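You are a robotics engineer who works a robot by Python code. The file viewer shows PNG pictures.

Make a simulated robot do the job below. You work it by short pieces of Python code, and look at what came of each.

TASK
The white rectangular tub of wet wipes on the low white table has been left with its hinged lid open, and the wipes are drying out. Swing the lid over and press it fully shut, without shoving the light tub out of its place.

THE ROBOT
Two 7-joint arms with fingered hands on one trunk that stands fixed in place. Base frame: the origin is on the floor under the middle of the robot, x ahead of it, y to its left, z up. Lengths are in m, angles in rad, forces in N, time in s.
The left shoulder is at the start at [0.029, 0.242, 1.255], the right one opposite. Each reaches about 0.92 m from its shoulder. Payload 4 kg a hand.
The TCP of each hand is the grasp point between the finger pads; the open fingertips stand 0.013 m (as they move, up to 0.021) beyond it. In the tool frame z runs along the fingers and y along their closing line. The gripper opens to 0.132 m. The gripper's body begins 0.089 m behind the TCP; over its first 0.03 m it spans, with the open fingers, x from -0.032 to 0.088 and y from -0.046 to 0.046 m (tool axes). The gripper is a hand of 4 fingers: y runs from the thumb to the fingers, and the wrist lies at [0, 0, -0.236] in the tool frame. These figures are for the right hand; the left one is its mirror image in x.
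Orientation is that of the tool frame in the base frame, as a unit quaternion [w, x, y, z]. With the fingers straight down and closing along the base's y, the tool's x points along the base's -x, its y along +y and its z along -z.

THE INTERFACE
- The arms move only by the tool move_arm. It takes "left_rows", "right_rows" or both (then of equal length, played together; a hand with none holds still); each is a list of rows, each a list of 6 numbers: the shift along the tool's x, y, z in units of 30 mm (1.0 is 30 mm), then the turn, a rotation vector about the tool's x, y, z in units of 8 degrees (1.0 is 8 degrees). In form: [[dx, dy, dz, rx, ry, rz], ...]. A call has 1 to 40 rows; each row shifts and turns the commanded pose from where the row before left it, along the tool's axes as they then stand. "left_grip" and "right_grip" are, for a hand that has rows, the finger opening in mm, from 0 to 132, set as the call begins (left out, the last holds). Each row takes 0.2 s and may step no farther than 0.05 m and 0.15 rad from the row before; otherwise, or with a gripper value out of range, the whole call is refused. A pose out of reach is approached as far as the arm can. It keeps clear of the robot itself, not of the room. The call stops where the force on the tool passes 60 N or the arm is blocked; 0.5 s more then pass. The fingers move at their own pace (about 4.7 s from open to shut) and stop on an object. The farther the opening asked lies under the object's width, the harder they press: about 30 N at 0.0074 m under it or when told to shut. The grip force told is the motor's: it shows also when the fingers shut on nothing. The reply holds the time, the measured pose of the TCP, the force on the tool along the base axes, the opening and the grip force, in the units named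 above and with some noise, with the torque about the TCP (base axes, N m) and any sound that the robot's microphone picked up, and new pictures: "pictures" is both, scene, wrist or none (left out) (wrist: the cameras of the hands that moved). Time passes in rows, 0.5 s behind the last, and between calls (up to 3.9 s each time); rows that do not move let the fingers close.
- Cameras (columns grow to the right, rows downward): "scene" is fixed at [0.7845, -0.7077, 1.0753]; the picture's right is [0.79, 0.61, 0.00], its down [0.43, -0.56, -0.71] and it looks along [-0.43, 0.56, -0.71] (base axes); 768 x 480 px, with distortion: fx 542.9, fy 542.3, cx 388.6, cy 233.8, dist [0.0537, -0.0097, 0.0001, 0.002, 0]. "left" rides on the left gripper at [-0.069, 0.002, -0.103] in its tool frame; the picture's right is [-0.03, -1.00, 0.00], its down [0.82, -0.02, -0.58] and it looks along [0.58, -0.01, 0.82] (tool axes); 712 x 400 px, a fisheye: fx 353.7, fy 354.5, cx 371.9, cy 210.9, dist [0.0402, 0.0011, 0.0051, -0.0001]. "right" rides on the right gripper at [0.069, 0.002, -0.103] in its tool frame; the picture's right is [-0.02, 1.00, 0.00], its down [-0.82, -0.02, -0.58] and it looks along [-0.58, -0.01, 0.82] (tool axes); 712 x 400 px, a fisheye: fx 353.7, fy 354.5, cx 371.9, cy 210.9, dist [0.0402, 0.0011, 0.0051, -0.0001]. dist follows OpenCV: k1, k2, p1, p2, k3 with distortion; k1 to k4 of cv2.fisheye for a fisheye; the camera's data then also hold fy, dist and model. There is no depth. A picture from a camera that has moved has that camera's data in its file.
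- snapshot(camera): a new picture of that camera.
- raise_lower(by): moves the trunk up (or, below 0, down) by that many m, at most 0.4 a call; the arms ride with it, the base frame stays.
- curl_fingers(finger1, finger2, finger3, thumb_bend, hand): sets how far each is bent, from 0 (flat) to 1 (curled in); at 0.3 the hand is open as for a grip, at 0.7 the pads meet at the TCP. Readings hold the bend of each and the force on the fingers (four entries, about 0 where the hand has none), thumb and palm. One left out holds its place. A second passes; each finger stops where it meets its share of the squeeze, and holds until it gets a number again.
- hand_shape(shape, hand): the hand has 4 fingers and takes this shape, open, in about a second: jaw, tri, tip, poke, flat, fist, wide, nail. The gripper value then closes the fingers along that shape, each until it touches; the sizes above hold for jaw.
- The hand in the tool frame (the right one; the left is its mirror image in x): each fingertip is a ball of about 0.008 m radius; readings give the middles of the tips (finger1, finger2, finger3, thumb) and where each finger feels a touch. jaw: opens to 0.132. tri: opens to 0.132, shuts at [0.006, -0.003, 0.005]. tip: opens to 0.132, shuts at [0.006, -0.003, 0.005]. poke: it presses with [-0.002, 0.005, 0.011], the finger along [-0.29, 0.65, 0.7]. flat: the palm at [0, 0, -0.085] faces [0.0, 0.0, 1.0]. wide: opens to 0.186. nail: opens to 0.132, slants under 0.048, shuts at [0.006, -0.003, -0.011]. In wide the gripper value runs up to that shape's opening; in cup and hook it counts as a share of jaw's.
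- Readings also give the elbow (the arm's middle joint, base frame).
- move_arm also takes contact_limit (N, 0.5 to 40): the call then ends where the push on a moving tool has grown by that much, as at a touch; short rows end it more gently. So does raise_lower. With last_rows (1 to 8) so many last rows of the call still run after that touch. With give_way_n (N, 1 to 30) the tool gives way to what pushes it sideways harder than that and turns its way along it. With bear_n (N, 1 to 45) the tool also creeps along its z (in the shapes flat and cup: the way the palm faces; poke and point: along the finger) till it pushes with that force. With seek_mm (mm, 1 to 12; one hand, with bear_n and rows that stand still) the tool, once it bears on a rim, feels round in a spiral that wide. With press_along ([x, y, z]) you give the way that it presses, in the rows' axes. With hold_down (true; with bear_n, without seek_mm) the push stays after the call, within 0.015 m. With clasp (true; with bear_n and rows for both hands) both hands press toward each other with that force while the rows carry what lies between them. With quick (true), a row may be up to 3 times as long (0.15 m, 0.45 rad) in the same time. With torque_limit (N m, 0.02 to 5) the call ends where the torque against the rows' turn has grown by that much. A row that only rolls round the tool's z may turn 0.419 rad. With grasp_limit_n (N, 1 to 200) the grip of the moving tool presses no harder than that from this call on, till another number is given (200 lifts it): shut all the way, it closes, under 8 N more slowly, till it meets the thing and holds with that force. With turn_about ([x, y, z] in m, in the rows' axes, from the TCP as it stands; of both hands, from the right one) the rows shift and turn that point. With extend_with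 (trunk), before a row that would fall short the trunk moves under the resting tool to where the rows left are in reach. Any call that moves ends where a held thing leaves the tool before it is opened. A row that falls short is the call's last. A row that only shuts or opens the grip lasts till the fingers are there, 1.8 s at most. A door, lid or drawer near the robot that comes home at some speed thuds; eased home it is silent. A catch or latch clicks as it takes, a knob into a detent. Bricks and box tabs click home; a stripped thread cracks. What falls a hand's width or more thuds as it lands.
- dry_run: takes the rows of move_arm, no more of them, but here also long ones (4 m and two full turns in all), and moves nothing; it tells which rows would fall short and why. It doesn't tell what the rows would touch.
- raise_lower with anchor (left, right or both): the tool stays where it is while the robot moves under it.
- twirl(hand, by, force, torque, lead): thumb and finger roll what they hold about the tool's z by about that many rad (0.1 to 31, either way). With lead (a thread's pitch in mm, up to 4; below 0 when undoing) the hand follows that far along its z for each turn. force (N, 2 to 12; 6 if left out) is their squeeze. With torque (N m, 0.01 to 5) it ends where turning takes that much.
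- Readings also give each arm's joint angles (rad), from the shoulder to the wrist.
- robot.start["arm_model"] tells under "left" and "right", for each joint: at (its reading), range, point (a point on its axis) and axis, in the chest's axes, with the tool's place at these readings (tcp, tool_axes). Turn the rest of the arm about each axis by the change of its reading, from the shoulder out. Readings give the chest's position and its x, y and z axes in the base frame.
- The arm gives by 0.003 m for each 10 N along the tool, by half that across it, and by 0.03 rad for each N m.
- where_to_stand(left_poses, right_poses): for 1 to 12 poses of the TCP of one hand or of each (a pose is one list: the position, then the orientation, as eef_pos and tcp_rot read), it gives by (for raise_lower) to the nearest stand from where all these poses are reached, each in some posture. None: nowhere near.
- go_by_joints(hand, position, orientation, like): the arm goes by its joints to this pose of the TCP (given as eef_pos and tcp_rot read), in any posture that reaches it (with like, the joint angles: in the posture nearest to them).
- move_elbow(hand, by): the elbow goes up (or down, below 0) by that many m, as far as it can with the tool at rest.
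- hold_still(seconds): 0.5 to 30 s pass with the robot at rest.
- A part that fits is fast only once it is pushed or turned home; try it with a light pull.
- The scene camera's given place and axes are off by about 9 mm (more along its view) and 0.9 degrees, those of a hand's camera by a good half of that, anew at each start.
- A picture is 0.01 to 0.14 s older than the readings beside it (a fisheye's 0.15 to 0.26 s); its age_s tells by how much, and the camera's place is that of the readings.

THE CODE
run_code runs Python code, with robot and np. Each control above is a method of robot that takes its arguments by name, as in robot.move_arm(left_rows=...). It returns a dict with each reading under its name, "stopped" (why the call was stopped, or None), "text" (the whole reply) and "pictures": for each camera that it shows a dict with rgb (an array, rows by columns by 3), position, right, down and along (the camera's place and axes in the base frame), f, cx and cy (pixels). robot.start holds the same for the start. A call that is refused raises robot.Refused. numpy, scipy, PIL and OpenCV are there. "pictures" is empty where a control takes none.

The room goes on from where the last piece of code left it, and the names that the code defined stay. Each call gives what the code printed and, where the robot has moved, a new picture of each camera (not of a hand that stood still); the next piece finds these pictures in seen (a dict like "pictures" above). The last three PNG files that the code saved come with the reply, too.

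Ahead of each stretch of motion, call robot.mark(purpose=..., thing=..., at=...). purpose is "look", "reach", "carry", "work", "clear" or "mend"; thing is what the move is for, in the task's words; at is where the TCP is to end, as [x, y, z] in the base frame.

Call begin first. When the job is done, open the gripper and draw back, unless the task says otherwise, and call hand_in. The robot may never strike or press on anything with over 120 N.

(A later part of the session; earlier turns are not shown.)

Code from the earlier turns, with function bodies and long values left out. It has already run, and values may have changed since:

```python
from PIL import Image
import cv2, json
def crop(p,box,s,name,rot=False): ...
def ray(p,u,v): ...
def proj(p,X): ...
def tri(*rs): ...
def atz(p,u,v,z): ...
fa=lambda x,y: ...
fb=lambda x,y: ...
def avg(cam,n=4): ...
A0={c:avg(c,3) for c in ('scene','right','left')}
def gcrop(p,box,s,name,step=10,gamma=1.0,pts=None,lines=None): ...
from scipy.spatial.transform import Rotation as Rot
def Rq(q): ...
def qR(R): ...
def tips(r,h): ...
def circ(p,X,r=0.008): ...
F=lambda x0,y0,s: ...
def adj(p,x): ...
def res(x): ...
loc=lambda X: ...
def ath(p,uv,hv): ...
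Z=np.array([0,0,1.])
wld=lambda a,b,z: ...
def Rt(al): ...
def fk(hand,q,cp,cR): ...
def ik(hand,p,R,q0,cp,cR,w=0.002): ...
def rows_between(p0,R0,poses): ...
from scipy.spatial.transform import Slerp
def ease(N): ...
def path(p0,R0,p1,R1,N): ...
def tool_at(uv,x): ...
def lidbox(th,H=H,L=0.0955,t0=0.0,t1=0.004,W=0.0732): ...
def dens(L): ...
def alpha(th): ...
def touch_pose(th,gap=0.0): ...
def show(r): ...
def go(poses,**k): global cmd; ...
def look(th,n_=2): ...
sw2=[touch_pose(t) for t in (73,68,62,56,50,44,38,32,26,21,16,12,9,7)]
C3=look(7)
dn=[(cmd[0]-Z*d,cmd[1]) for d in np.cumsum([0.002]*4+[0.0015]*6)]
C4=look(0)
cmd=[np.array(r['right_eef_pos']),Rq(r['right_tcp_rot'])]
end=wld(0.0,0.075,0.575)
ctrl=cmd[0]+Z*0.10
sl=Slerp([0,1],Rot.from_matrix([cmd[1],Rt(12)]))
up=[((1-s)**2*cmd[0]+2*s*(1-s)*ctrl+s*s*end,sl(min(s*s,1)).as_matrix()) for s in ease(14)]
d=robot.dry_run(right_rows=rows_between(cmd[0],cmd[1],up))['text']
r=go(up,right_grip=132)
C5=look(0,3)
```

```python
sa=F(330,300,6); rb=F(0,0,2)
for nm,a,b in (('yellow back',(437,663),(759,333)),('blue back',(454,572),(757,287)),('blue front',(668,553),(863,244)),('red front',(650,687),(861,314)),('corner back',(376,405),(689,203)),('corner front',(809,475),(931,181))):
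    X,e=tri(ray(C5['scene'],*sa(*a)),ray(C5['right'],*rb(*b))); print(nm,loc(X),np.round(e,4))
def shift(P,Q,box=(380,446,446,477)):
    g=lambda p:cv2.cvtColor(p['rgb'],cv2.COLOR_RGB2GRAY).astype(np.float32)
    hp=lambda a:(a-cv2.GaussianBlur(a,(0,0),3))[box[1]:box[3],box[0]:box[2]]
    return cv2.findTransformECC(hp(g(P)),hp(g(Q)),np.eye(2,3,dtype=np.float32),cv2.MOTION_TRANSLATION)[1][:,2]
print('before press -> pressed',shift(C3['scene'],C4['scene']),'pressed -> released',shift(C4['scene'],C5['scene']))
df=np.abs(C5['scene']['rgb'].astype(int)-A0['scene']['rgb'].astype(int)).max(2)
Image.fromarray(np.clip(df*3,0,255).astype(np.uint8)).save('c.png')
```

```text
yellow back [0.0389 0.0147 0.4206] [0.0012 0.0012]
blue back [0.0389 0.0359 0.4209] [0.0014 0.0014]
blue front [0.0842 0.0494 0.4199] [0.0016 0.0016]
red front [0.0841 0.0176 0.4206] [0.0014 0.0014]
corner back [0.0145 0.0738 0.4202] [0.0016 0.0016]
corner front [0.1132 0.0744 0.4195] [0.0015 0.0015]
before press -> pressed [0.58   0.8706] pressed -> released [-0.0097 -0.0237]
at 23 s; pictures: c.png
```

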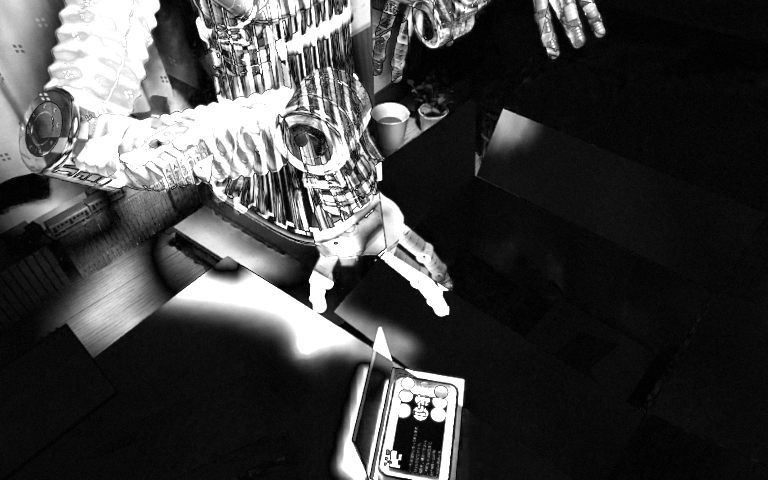

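Request:
hand_in()

```text
Handed in.
```

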